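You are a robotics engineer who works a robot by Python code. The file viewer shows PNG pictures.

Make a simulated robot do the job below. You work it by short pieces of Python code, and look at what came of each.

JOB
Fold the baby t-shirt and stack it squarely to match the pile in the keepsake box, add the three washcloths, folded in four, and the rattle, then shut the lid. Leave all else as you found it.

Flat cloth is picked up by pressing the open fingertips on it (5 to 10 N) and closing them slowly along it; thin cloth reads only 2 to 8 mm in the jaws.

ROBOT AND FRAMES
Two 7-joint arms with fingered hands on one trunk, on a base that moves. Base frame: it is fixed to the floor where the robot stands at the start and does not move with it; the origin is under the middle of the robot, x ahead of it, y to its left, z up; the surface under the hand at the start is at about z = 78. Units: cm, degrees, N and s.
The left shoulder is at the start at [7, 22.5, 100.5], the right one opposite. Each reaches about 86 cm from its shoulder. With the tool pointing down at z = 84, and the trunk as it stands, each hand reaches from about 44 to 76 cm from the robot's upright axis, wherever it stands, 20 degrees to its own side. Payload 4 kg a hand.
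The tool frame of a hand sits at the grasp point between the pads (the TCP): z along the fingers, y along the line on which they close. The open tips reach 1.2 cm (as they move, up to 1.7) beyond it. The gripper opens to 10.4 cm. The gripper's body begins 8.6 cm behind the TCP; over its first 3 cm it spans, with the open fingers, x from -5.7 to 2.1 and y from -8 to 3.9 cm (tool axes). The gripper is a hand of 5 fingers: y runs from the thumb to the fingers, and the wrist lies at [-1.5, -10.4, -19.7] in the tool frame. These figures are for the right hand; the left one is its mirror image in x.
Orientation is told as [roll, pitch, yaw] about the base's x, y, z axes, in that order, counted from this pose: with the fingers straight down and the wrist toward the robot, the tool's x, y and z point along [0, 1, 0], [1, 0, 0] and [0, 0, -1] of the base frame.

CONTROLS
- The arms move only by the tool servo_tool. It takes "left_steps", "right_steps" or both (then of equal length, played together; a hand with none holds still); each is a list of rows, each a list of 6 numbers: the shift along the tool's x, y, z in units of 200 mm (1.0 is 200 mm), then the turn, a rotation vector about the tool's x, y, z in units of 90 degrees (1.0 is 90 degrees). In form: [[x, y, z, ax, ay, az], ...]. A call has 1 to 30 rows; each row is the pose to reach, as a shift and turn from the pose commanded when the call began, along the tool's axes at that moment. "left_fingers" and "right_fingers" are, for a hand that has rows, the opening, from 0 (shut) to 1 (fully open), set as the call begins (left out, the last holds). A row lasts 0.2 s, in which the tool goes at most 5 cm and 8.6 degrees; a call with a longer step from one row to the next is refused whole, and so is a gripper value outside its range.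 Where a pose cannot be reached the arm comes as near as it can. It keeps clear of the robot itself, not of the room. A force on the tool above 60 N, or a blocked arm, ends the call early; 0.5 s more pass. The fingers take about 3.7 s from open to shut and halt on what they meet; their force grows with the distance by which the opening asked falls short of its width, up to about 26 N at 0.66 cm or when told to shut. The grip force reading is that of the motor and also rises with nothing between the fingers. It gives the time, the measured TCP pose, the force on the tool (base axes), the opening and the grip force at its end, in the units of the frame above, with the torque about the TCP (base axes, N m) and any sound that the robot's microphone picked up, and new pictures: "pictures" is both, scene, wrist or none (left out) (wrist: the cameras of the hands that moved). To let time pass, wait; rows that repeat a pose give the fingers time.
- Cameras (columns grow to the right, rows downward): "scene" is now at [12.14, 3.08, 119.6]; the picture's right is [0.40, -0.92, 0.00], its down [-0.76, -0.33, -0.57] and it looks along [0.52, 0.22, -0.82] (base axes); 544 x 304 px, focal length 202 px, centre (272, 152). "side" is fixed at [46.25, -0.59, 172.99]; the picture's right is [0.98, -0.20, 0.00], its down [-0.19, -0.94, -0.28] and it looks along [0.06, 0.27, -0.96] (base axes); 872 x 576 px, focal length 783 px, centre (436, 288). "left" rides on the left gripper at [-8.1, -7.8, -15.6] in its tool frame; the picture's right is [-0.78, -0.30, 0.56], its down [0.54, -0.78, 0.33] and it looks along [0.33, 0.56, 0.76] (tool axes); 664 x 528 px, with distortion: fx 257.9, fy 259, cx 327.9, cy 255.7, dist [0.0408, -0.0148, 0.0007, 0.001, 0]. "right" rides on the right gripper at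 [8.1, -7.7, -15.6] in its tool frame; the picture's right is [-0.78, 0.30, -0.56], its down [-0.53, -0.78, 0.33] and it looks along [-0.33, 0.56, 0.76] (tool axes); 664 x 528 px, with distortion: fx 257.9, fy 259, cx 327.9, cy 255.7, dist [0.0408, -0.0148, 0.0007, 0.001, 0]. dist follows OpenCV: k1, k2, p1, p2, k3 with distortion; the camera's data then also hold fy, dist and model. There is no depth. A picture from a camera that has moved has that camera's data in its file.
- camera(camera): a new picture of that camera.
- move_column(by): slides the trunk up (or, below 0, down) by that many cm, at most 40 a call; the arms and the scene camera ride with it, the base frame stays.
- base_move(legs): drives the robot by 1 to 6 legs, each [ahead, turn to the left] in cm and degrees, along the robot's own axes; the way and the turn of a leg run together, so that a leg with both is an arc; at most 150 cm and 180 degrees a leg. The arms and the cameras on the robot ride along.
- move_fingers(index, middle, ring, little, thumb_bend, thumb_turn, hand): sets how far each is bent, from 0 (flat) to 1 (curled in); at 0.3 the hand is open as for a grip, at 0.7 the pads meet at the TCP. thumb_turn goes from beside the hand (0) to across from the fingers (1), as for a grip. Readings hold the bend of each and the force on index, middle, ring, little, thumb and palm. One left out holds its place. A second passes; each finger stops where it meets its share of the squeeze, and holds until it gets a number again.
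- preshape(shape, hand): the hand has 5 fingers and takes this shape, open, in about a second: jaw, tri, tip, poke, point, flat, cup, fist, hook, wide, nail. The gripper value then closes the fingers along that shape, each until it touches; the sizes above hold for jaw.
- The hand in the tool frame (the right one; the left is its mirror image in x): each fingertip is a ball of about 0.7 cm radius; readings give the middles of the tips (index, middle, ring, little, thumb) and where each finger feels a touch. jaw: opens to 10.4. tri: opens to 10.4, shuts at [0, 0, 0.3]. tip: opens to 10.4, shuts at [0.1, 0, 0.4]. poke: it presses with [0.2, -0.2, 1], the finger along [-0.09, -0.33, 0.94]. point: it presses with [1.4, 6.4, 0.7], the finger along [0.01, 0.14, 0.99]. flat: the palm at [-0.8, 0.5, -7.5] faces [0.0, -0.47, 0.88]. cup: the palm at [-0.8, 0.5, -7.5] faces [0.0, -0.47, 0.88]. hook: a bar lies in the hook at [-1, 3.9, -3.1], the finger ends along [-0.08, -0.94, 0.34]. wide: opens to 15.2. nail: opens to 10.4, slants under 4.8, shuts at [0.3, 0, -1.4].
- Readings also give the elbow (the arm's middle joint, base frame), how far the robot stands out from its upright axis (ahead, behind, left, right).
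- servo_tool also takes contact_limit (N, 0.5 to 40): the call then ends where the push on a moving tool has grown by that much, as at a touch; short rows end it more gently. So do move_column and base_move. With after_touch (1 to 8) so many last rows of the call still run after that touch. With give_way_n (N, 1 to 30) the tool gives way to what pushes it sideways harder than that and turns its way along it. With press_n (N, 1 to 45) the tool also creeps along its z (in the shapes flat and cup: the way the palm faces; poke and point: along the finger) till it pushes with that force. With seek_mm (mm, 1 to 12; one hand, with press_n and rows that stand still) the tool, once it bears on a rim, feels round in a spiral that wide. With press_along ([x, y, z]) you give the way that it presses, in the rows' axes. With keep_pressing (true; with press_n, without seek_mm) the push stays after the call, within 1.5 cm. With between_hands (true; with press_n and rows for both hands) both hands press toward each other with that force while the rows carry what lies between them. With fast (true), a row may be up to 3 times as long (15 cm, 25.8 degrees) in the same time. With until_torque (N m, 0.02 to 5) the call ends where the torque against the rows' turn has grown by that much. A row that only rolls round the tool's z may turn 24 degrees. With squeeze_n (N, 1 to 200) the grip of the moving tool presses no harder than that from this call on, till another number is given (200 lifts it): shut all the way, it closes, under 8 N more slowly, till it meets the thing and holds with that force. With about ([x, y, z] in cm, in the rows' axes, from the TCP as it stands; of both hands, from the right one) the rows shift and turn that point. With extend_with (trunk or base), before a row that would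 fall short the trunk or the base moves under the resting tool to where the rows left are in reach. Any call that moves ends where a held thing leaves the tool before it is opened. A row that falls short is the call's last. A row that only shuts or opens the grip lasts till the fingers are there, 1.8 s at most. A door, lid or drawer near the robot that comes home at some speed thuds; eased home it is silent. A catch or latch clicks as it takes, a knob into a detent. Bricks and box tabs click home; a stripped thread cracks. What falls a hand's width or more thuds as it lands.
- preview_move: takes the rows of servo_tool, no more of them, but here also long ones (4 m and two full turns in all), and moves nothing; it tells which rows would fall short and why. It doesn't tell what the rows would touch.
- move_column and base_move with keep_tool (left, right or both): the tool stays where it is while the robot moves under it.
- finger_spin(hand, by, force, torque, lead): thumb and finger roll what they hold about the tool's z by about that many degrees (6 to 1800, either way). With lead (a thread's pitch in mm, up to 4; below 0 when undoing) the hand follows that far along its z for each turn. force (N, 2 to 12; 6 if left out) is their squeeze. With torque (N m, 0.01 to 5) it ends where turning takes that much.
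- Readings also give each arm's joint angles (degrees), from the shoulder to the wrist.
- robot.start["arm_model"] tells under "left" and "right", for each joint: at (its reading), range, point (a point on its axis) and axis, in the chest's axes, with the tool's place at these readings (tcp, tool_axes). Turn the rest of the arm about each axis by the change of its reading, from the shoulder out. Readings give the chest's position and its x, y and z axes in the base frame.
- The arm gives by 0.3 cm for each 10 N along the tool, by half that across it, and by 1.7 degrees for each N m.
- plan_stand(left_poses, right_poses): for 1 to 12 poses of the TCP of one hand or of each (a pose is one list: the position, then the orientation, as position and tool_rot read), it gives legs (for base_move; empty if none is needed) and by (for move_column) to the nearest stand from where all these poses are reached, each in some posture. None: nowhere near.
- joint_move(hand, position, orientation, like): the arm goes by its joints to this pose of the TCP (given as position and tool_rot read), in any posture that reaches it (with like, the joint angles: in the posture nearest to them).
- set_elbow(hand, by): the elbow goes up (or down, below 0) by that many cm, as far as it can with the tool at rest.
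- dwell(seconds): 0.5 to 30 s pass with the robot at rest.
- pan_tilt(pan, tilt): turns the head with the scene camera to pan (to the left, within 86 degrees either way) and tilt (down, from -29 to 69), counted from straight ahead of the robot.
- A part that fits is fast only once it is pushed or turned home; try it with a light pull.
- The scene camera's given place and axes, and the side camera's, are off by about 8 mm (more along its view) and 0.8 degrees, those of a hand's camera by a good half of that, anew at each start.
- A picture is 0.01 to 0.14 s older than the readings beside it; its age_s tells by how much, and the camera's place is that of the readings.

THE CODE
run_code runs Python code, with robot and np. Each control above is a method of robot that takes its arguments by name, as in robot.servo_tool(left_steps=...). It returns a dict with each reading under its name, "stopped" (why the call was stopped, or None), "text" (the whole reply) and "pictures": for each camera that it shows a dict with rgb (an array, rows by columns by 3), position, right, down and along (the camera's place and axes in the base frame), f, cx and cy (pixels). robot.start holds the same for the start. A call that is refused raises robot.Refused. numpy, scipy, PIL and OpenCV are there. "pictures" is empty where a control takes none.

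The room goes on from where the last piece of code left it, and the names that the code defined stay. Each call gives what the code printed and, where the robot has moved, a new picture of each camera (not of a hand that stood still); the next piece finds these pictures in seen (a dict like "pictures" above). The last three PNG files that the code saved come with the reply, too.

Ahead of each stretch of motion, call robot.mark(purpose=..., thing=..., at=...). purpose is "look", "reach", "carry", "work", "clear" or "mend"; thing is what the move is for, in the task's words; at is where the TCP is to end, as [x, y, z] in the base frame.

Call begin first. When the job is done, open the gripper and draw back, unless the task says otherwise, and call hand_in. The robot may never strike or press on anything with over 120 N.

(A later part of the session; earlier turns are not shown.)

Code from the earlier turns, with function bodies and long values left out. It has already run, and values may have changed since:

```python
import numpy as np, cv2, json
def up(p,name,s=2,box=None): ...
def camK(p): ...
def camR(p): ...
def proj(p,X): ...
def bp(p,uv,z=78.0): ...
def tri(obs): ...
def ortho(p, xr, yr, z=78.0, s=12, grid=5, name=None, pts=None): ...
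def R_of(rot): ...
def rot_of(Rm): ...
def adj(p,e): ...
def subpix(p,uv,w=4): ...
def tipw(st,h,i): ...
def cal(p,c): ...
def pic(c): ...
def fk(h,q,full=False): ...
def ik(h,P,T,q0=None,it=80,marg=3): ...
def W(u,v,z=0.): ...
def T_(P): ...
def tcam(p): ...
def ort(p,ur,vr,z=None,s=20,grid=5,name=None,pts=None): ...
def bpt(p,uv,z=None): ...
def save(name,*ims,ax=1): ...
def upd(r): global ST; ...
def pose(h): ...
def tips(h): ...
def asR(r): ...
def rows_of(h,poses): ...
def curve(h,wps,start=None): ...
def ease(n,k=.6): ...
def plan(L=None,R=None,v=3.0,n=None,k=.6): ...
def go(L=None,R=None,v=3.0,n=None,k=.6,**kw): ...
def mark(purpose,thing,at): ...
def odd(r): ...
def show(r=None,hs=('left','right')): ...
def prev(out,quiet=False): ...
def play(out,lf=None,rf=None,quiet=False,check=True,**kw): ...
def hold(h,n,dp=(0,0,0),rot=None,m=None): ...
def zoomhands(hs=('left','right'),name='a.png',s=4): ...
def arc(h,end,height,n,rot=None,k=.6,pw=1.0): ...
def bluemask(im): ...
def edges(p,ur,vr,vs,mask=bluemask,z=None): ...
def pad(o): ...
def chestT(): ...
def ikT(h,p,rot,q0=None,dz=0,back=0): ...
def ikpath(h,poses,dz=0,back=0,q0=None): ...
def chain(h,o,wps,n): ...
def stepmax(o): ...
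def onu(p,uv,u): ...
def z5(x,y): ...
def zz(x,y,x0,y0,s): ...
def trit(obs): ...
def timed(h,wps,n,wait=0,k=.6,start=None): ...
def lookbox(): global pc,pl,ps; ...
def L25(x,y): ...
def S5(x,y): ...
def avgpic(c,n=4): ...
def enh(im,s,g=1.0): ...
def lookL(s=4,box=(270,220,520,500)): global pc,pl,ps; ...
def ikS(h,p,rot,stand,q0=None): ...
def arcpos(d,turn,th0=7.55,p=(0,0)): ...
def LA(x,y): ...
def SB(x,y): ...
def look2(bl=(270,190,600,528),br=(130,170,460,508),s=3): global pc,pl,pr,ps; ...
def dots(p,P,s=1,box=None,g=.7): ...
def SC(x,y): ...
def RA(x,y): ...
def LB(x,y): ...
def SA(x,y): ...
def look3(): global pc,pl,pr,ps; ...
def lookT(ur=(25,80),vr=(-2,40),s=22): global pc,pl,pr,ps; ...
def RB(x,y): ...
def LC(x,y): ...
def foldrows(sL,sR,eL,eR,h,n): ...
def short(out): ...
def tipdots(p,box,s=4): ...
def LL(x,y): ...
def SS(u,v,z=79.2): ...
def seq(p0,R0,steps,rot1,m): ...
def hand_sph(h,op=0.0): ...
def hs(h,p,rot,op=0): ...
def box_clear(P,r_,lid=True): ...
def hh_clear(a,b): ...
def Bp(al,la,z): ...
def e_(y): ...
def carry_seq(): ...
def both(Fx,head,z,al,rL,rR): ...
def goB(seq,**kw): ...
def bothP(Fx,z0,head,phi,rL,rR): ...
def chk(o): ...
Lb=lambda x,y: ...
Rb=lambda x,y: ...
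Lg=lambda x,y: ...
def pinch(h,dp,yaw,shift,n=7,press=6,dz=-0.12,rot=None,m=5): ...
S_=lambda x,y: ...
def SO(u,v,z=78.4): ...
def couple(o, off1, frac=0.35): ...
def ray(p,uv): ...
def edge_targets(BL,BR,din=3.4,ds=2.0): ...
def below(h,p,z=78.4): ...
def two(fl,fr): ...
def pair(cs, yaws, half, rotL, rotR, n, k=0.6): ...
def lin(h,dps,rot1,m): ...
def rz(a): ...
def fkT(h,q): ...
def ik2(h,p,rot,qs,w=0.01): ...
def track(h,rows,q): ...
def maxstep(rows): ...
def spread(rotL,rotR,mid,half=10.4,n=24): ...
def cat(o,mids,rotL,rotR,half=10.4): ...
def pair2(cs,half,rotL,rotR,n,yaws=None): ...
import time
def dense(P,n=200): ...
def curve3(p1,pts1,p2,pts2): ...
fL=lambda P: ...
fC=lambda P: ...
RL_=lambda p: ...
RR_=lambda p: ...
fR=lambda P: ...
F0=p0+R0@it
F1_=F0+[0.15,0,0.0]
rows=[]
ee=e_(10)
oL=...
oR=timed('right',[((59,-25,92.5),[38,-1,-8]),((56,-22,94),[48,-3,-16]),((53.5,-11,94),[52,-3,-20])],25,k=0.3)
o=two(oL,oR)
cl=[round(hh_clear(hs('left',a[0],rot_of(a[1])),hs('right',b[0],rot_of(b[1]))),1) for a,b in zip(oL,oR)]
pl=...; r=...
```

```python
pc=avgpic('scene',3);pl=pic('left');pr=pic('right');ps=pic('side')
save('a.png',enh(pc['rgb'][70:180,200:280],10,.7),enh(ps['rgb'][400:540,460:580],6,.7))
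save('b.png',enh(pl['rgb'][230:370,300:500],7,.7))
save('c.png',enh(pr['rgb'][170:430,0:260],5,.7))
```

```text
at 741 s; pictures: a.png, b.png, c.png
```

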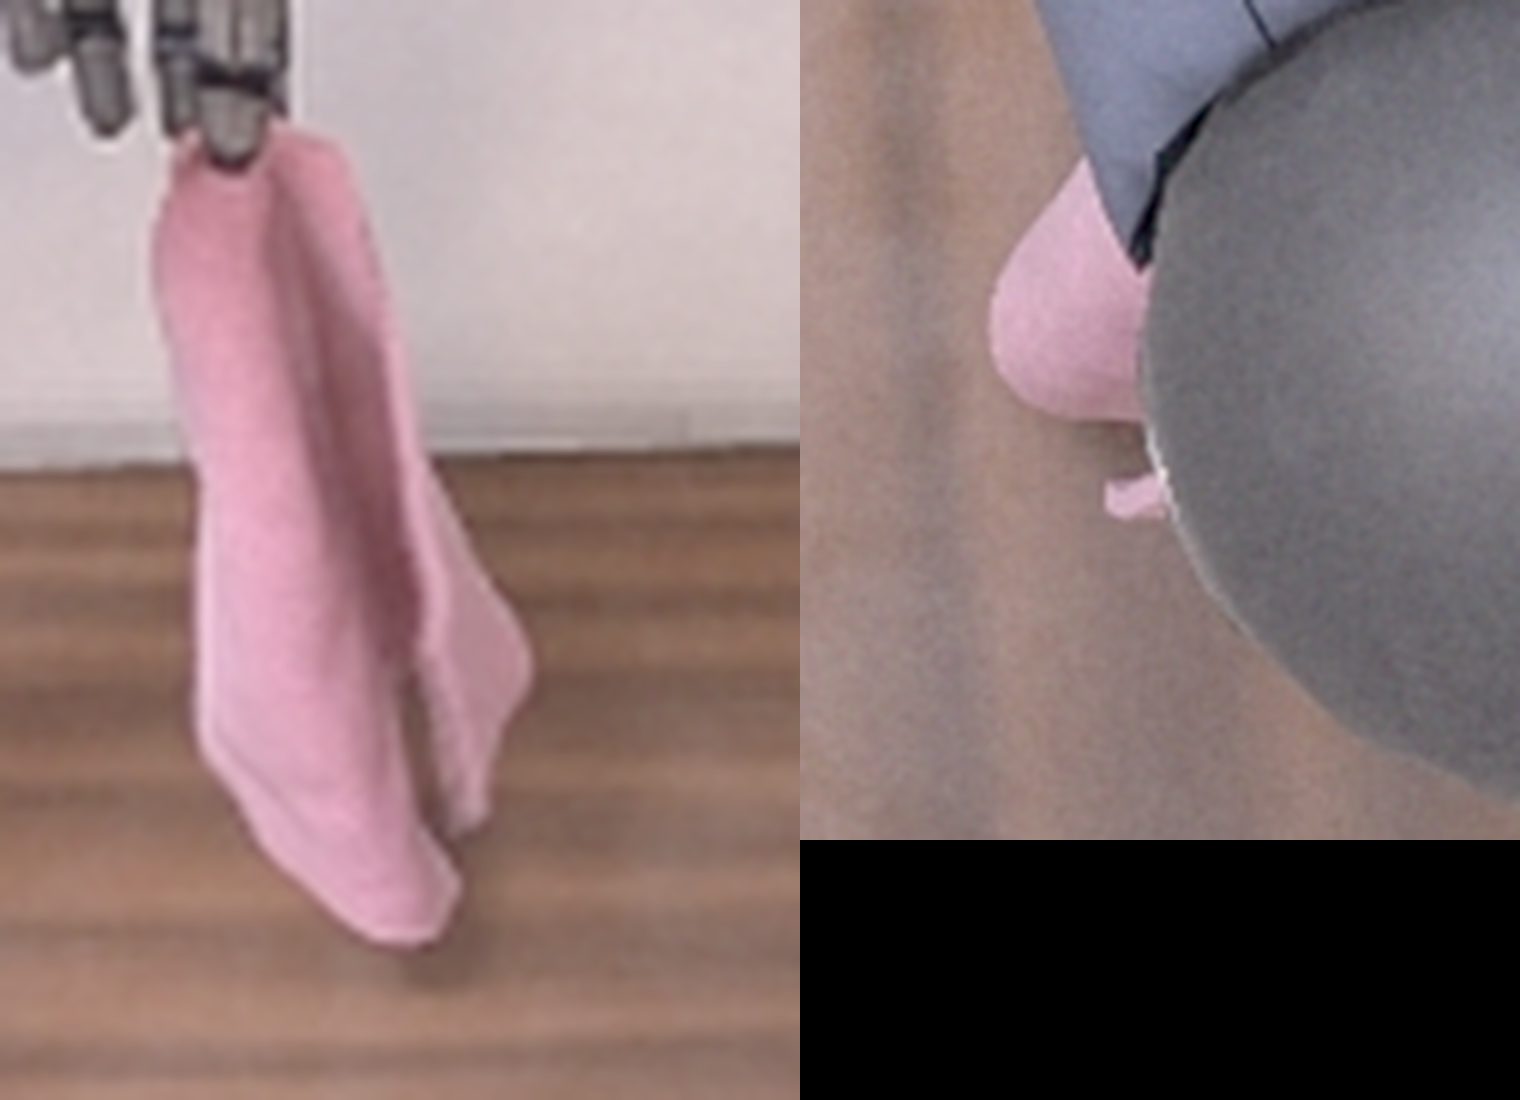

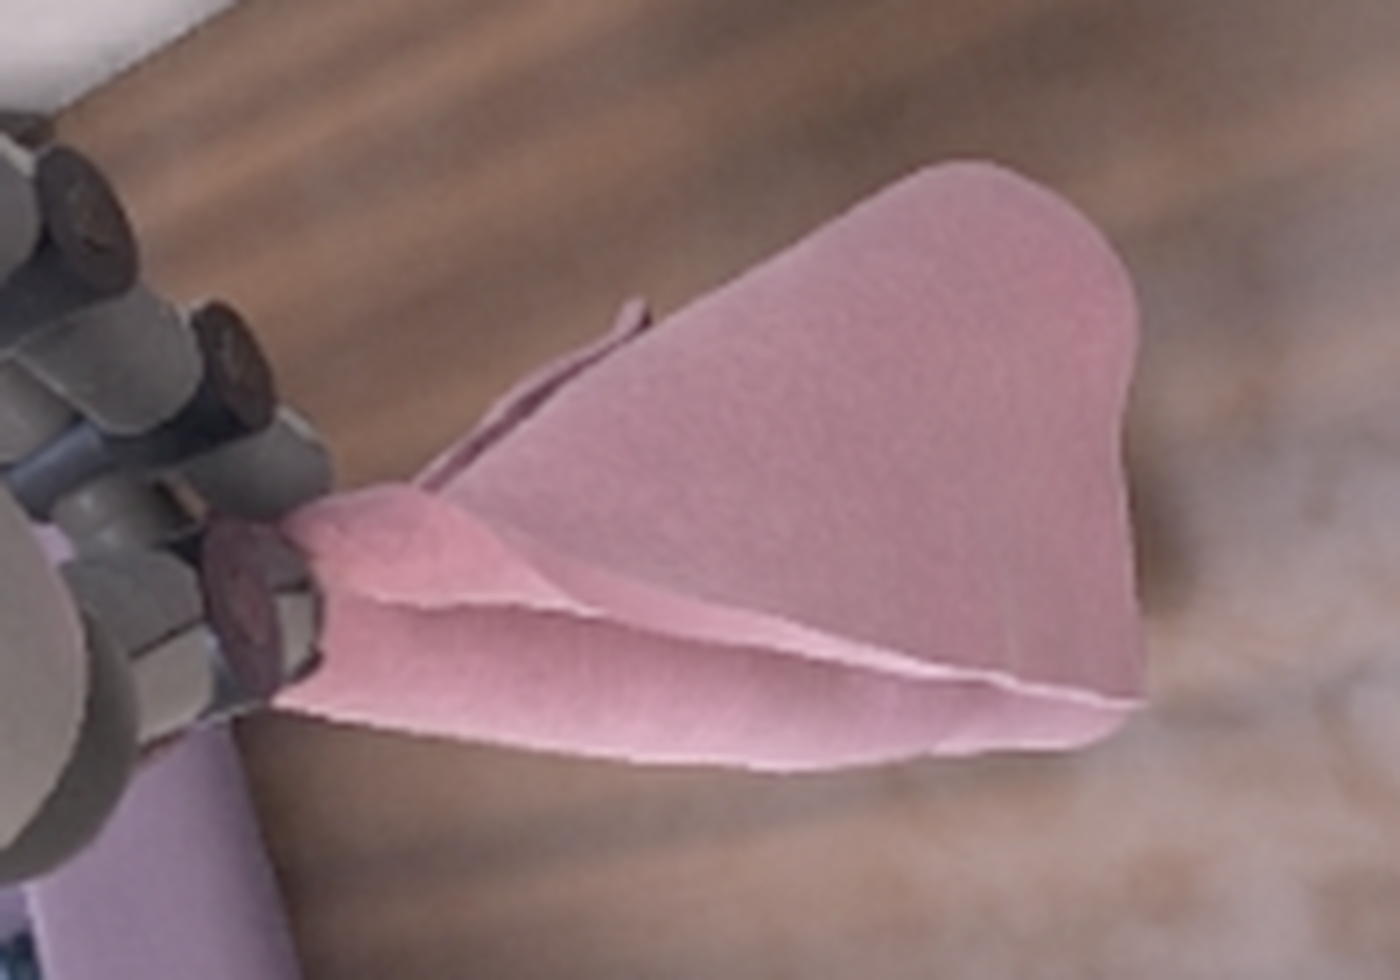

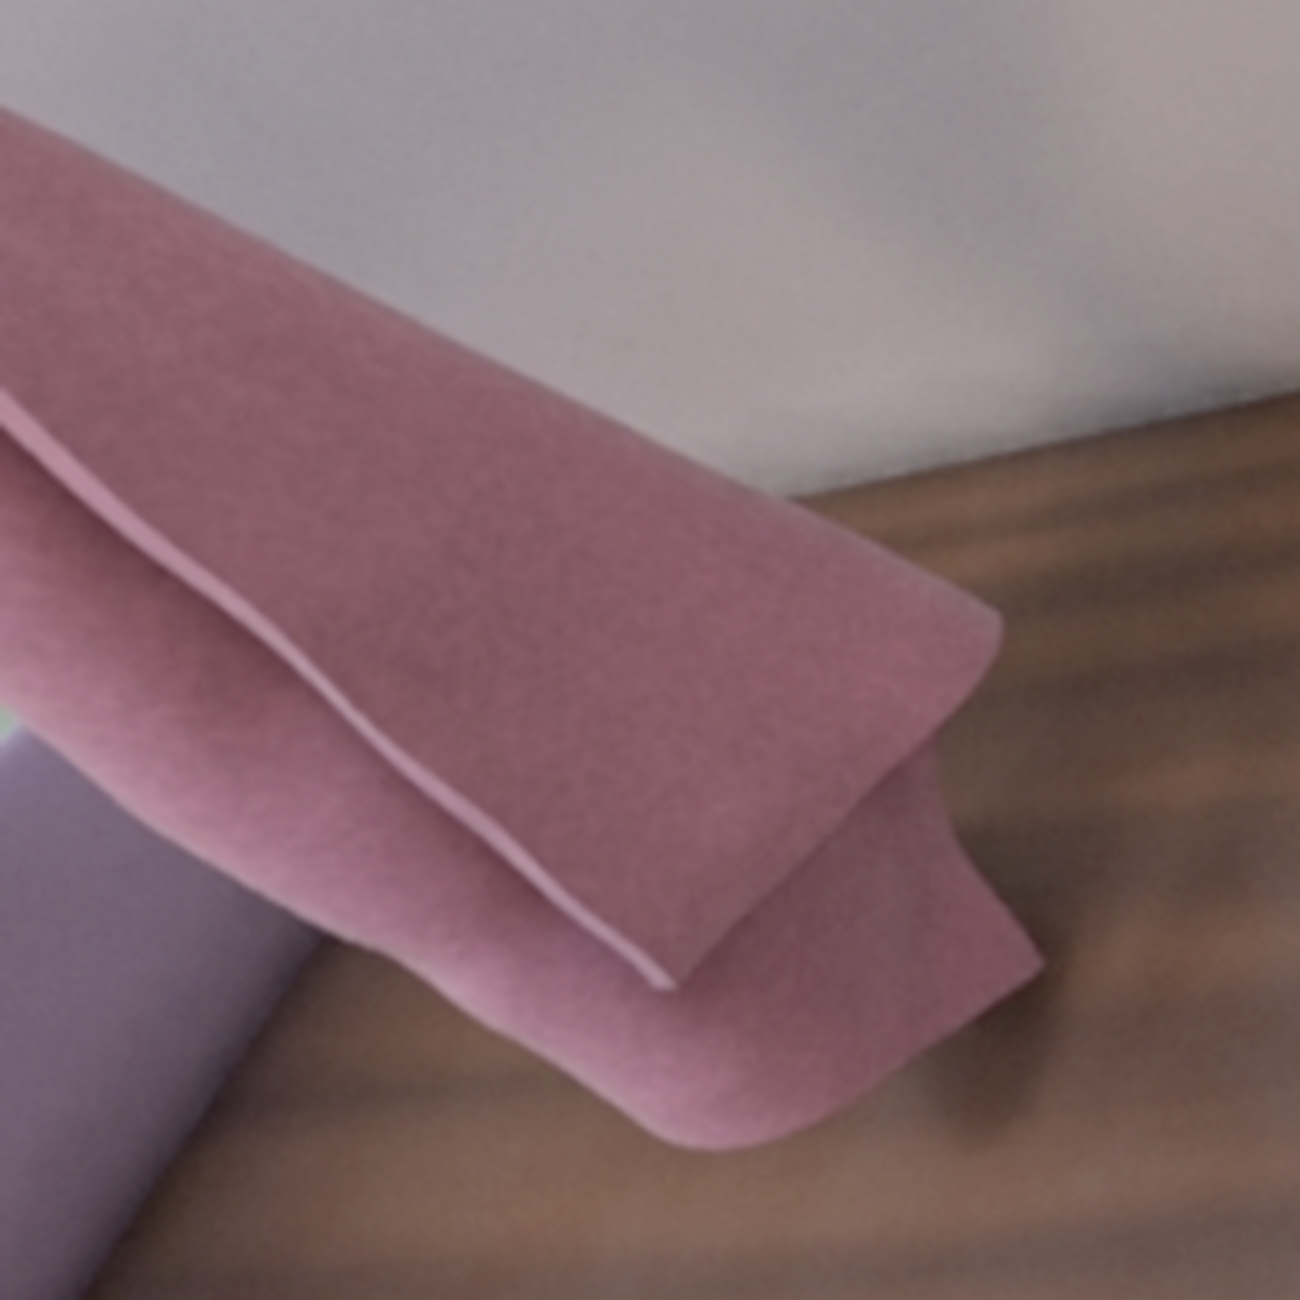

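```python
C2,e=trit([(pl,(463.2,330)),(pr,(133.2,366.6)),(ps,(510.6,482.5))]);print(C2,e)
print(trit([(pl,(457,265)),(pr,(200,294))]),trit([(pc,(240,164)),(pr,(140,399.5))]))
qL=np.array(r['left_joint angles']);qR=np.array(r['right_joint angles'])
for yaw in (55,70):
    oL=timed('left',[((60,12,112.2),[10,12,yaw])],12);Q=track('left',oL,qL);print(short({'left':oL})[:150],np.round(Q[-1]),np.round(fkT('left',Q[-1])[2]),np.round(fkT('left',Q[-1])[3]))
for yaw in (-20,-35):
    oR=timed('right',[((59,3,92),[64,0,yaw])],12);Q=track('right',oR,qR);print(short({'right':oR})[:150],np.round(Q[-1]))
```

```text
[53.17  8.36 90.15] [[1.8, -1.5], [0.1, -2.2], [-2.9, -2.3]]
(array([61.26,  6.  , 88.52]), [[1.2, -2.9], [-3.1, 2.5]]) (array([51.57, 10.53, 85.85]), [[-0.0, 0.0], [0.0, 0.0]])
OK [ 107.   31.  -94.   95.   89. -115.  118.] [ 47.  35. 131.] [ 58.   6. 134.]
OK [ 110.   29.  -99.   91.   96. -115.  131.] [ 47.  34. 133.] [ 60.   6. 134.]
OK [ 30.  25. -62. 107.  -3. -38. 118.]
OK [ 23.  18. -60. 109. -22. -54. 128.]
at 742 s; pictures: scene, side
```

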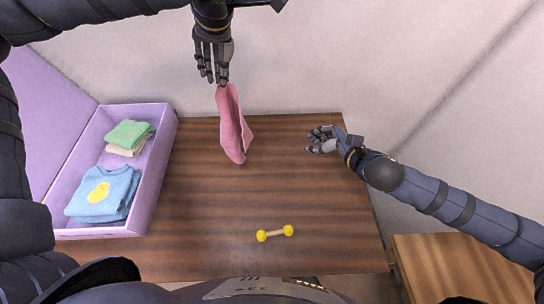

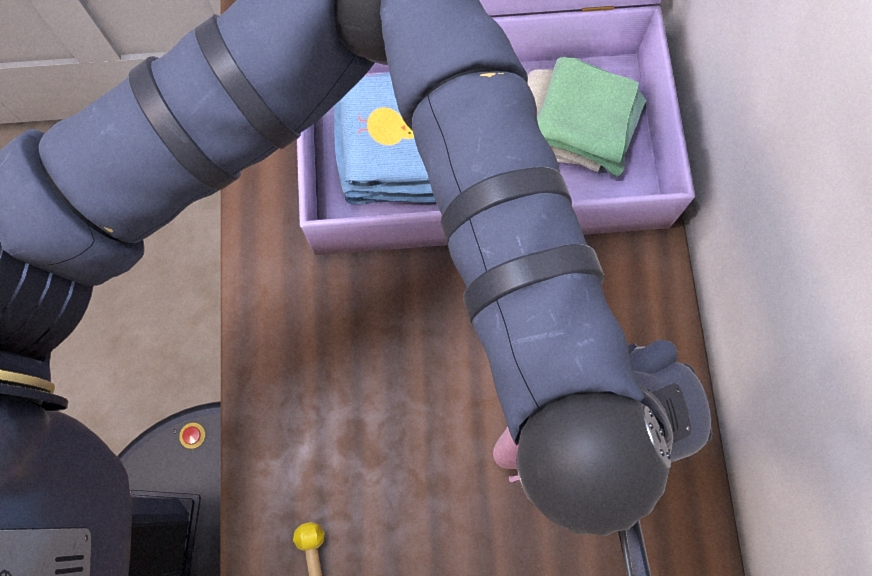

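```python
oL=timed('left',[((59.2,11.7,112.2),[10,12,52]),((59,12,111.6),[10,12,70]),((59,12,110.0),[10,12,72])],16)
oR=timed('right',[((55,-4,92.5),[62,0,-24])],16)
o=two(oL,oR);print(maxstep(oL),short(o));chk(o)
mark('reach','pink washcloth',(55,-4,92.5))
r=play(o)
time.sleep(2)
pc=avgpic('scene',3);pl=pic('left');pr=pic('right');ps=pic('side')
save('a.png',enh(pc['rgb'][70:190,200:310],9,.7))
save('b.png',enh(pl['rgb'][200:400,280:520],6,.7))
save('c.png',enh(pr['rgb'][130:460,0:400],4,.7))
```

```text
(np.float64(4.950307785723827), np.float64(1.2854613019810444)) OK
hh 21.3 box [np.float64(10.3), np.float64(22.5)]
t 746.1 stopped: None {'stops so far': 1}
  left [ 58.98  12.04 110.02] [ 9.8  12.   72.15] F [ 1.61  0.82 -0.5 ] w 0.0 gf 25.9 [0.0, 0.0, 0.0, 0.0, 0.0, 0.1]
  right [55.02 -4.05 92.4 ] [ 61.7   -0.1  -24.15] F [-1.29  1.34 -1.4 ] w 2.18 gf 0.1 [0.0, 0.0, 0.1, 0.1, 0.1, 0.0]
at 748 s; pictures: scene, right, left, side, a.png, b.png, c.png
```

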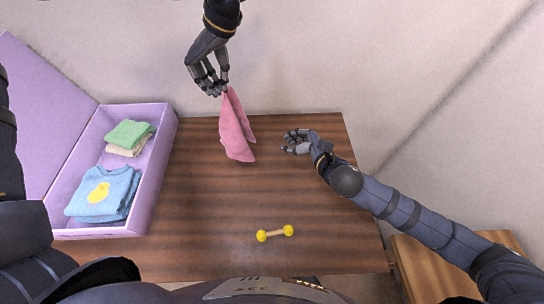

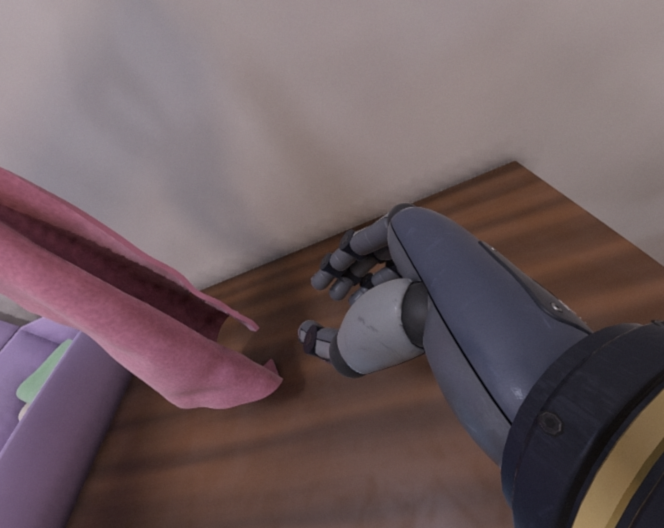

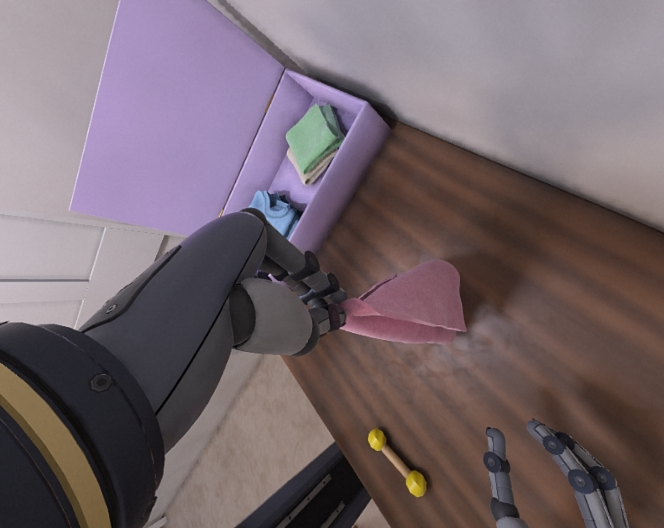

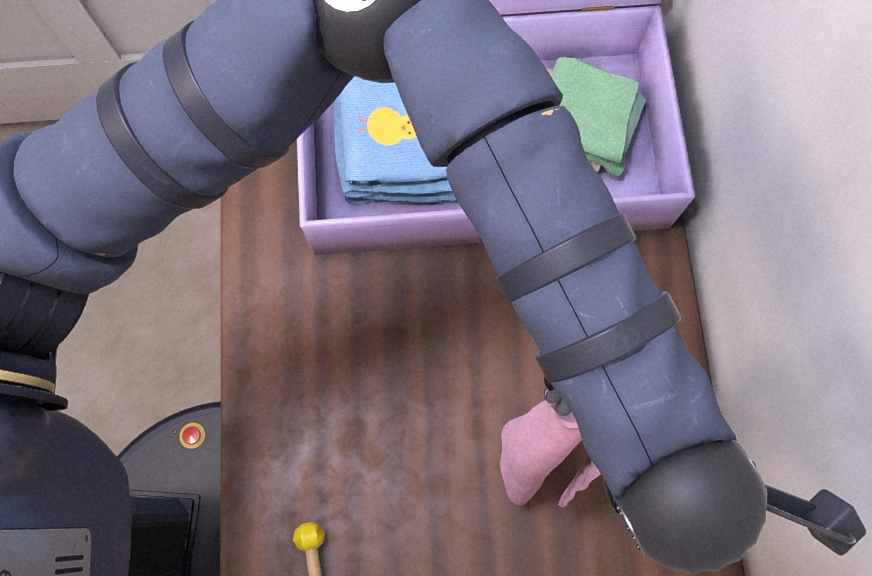

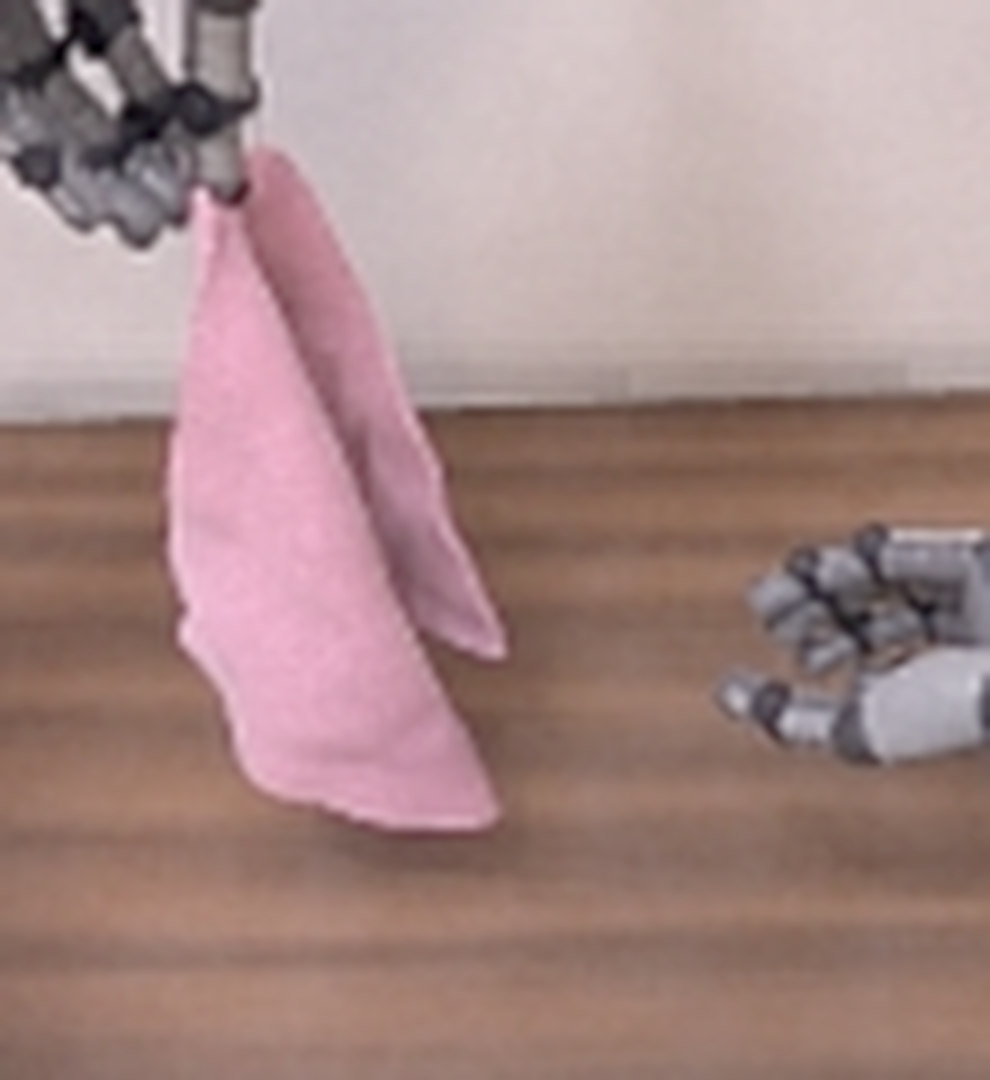

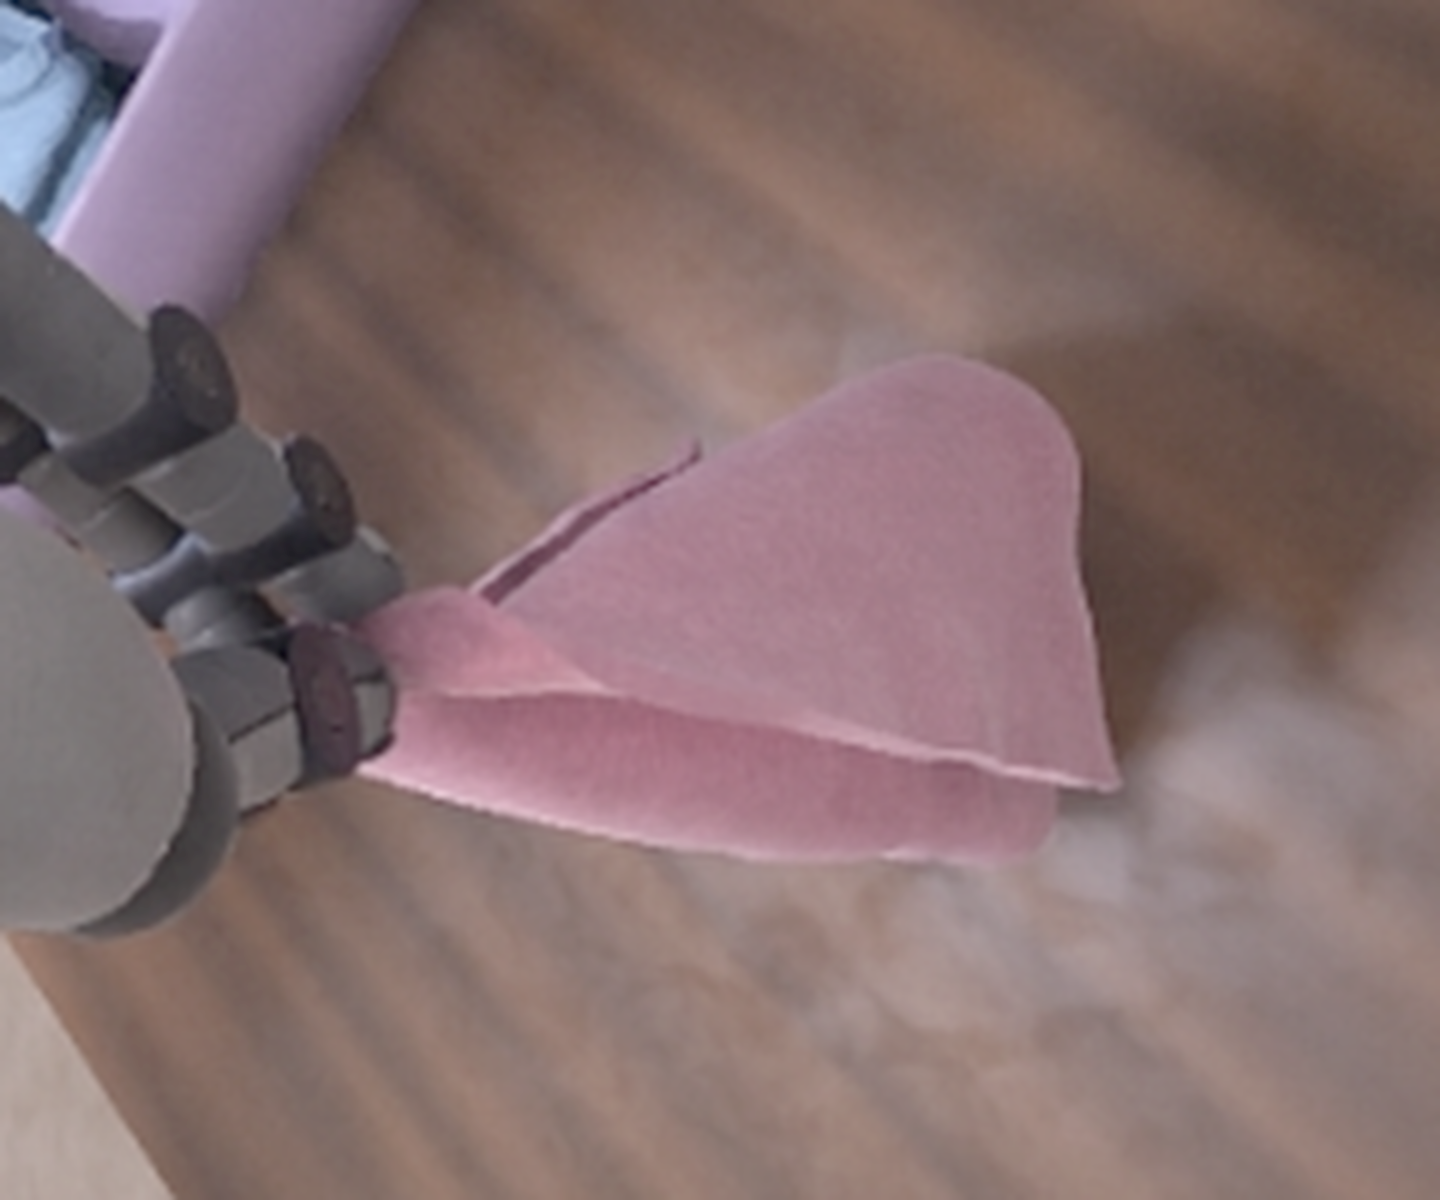

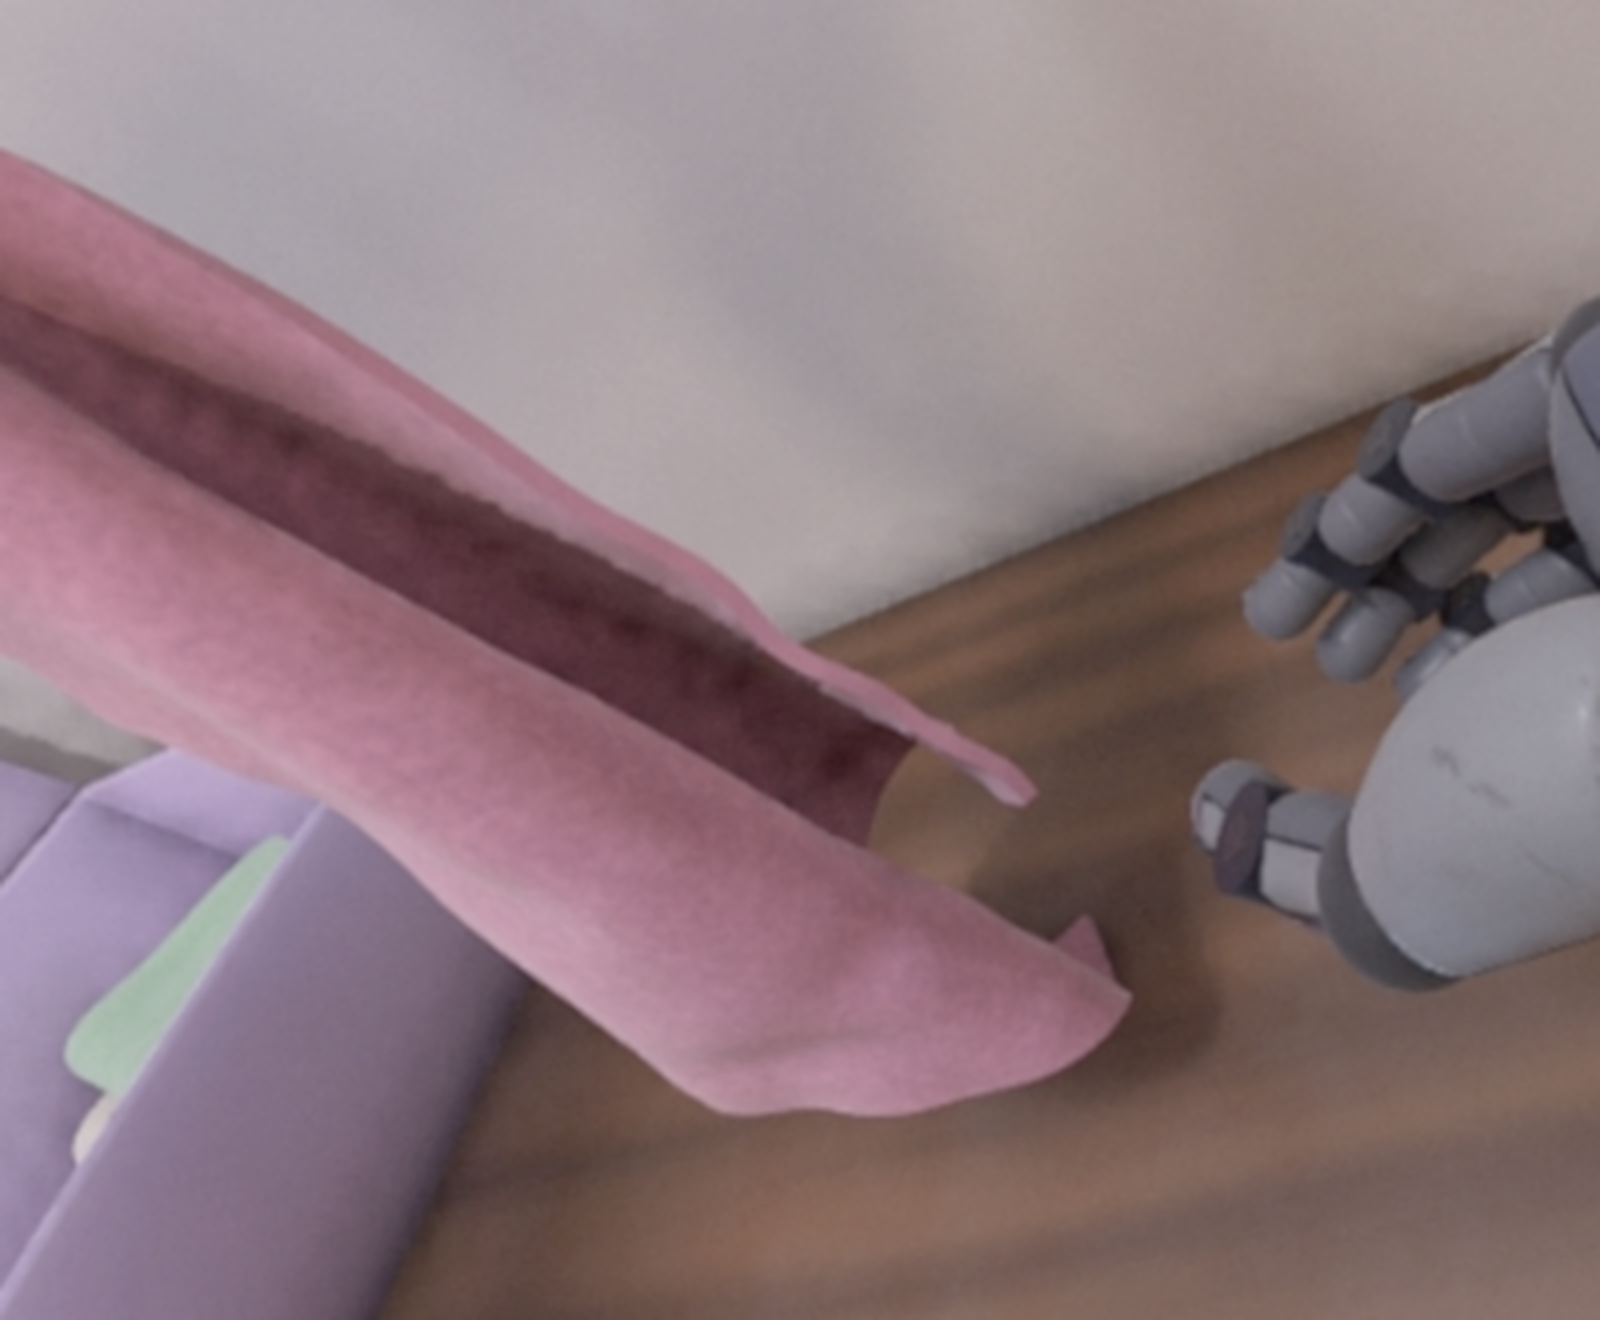

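```python
C2,e=trit([(pl,(466.2,331)),(pr,(256.5,329.3)),(ps,(562.5,506)),(pc,(255.6,142.6))]);print(C2,e)
fL=lambda P:np.array(P)/6+[279.6,199.6];fR=lambda P:np.array(P)/4+[-.4,129.6];fC=lambda P:np.array(P)/9+[199.55,69.55]
sl=fL([(1120,787),(1000,770),(900,750),(750,720),(600,690)])
print(np.round(curve3(pr,fR([(950,742),(870,690),(780,645),(700,575),(560,495)]),pl,sl),1))
print(np.round(curve3(pc,fC([(470,652),(425,630)]),pl,fL([(1120,787),(1100,700),(1080,580),(1080,470)])),1))
for z in (87.5,87): print(np.round(bpt(pl,fL([(1100,700)])[0],z),1),np.round(bpt(pl,fL([(1080,580)])[0],z),1))
```

```text
[58.55  5.36 87.72] [[-1.7, -1.8], [1.6, -1.8], [-2.7, 0.5], [0.2, -0.3]]
[[58.6  5.8 90.5]
 [58.8  6.2 92.8]
 [58.9  6.8 94.9]
 [59.3  6.9 97. ]
 [59.5  7.6 99.7]]
[[59.7  6.8 86.3]
 [61.4  8.6 85.6]]
[59.7  6.5 87.5] [61.4  8.3 87.5]
[59.6  6.5 87. ] [61.4  8.3 87. ]
at 748 s; pictures: none, as the robot has not moved
```

```python
rotH=[66,0,-16];Rh=asR(rotH);G=np.array([59.7,6.8,88.95]);PG=G-0.3*Rh[:,2]
d=np.array([0.66,0.75,-0.15])
oR=timed('right',[(PG-5.5*d+[0.3,-0.5,0.3],[65,0,-18]),(PG-2.8*d,rotH),(PG,rotH)],12)
print(short({'right':oR}),np.round(PG,1))
mark('reach','pink washcloth',PG)
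r=play({'right':oR})
pc=avgpic('scene',3);pl=pic('left');pr=pic('right');ps=pic('side')
save('a.png',enh(pc['rgb'][70:190,200:310],8,.7),enh(ps['rgb'][430:560,490:620],7,.7))
save('b.png',enh(pl['rgb'][230:400,340:560],6,.7))
save('c.png',enh(pr['rgb'][200:430,170:430],5,.7))
```

```text
OK [59.6  6.5 89.1]
t 751.4 stopped: None {'stops so far': 1}
  right [59.6   6.57 89.14] [ 66.     0.1  -15.95] F [-1.17  1.96 -1.6 ] w 2.18 gf 0.0 [0.0, 0.0, 0.0, 0.0, 0.1, 0.0]
at 751 s; pictures: scene, right, side, a.png, b.png, c.png
```

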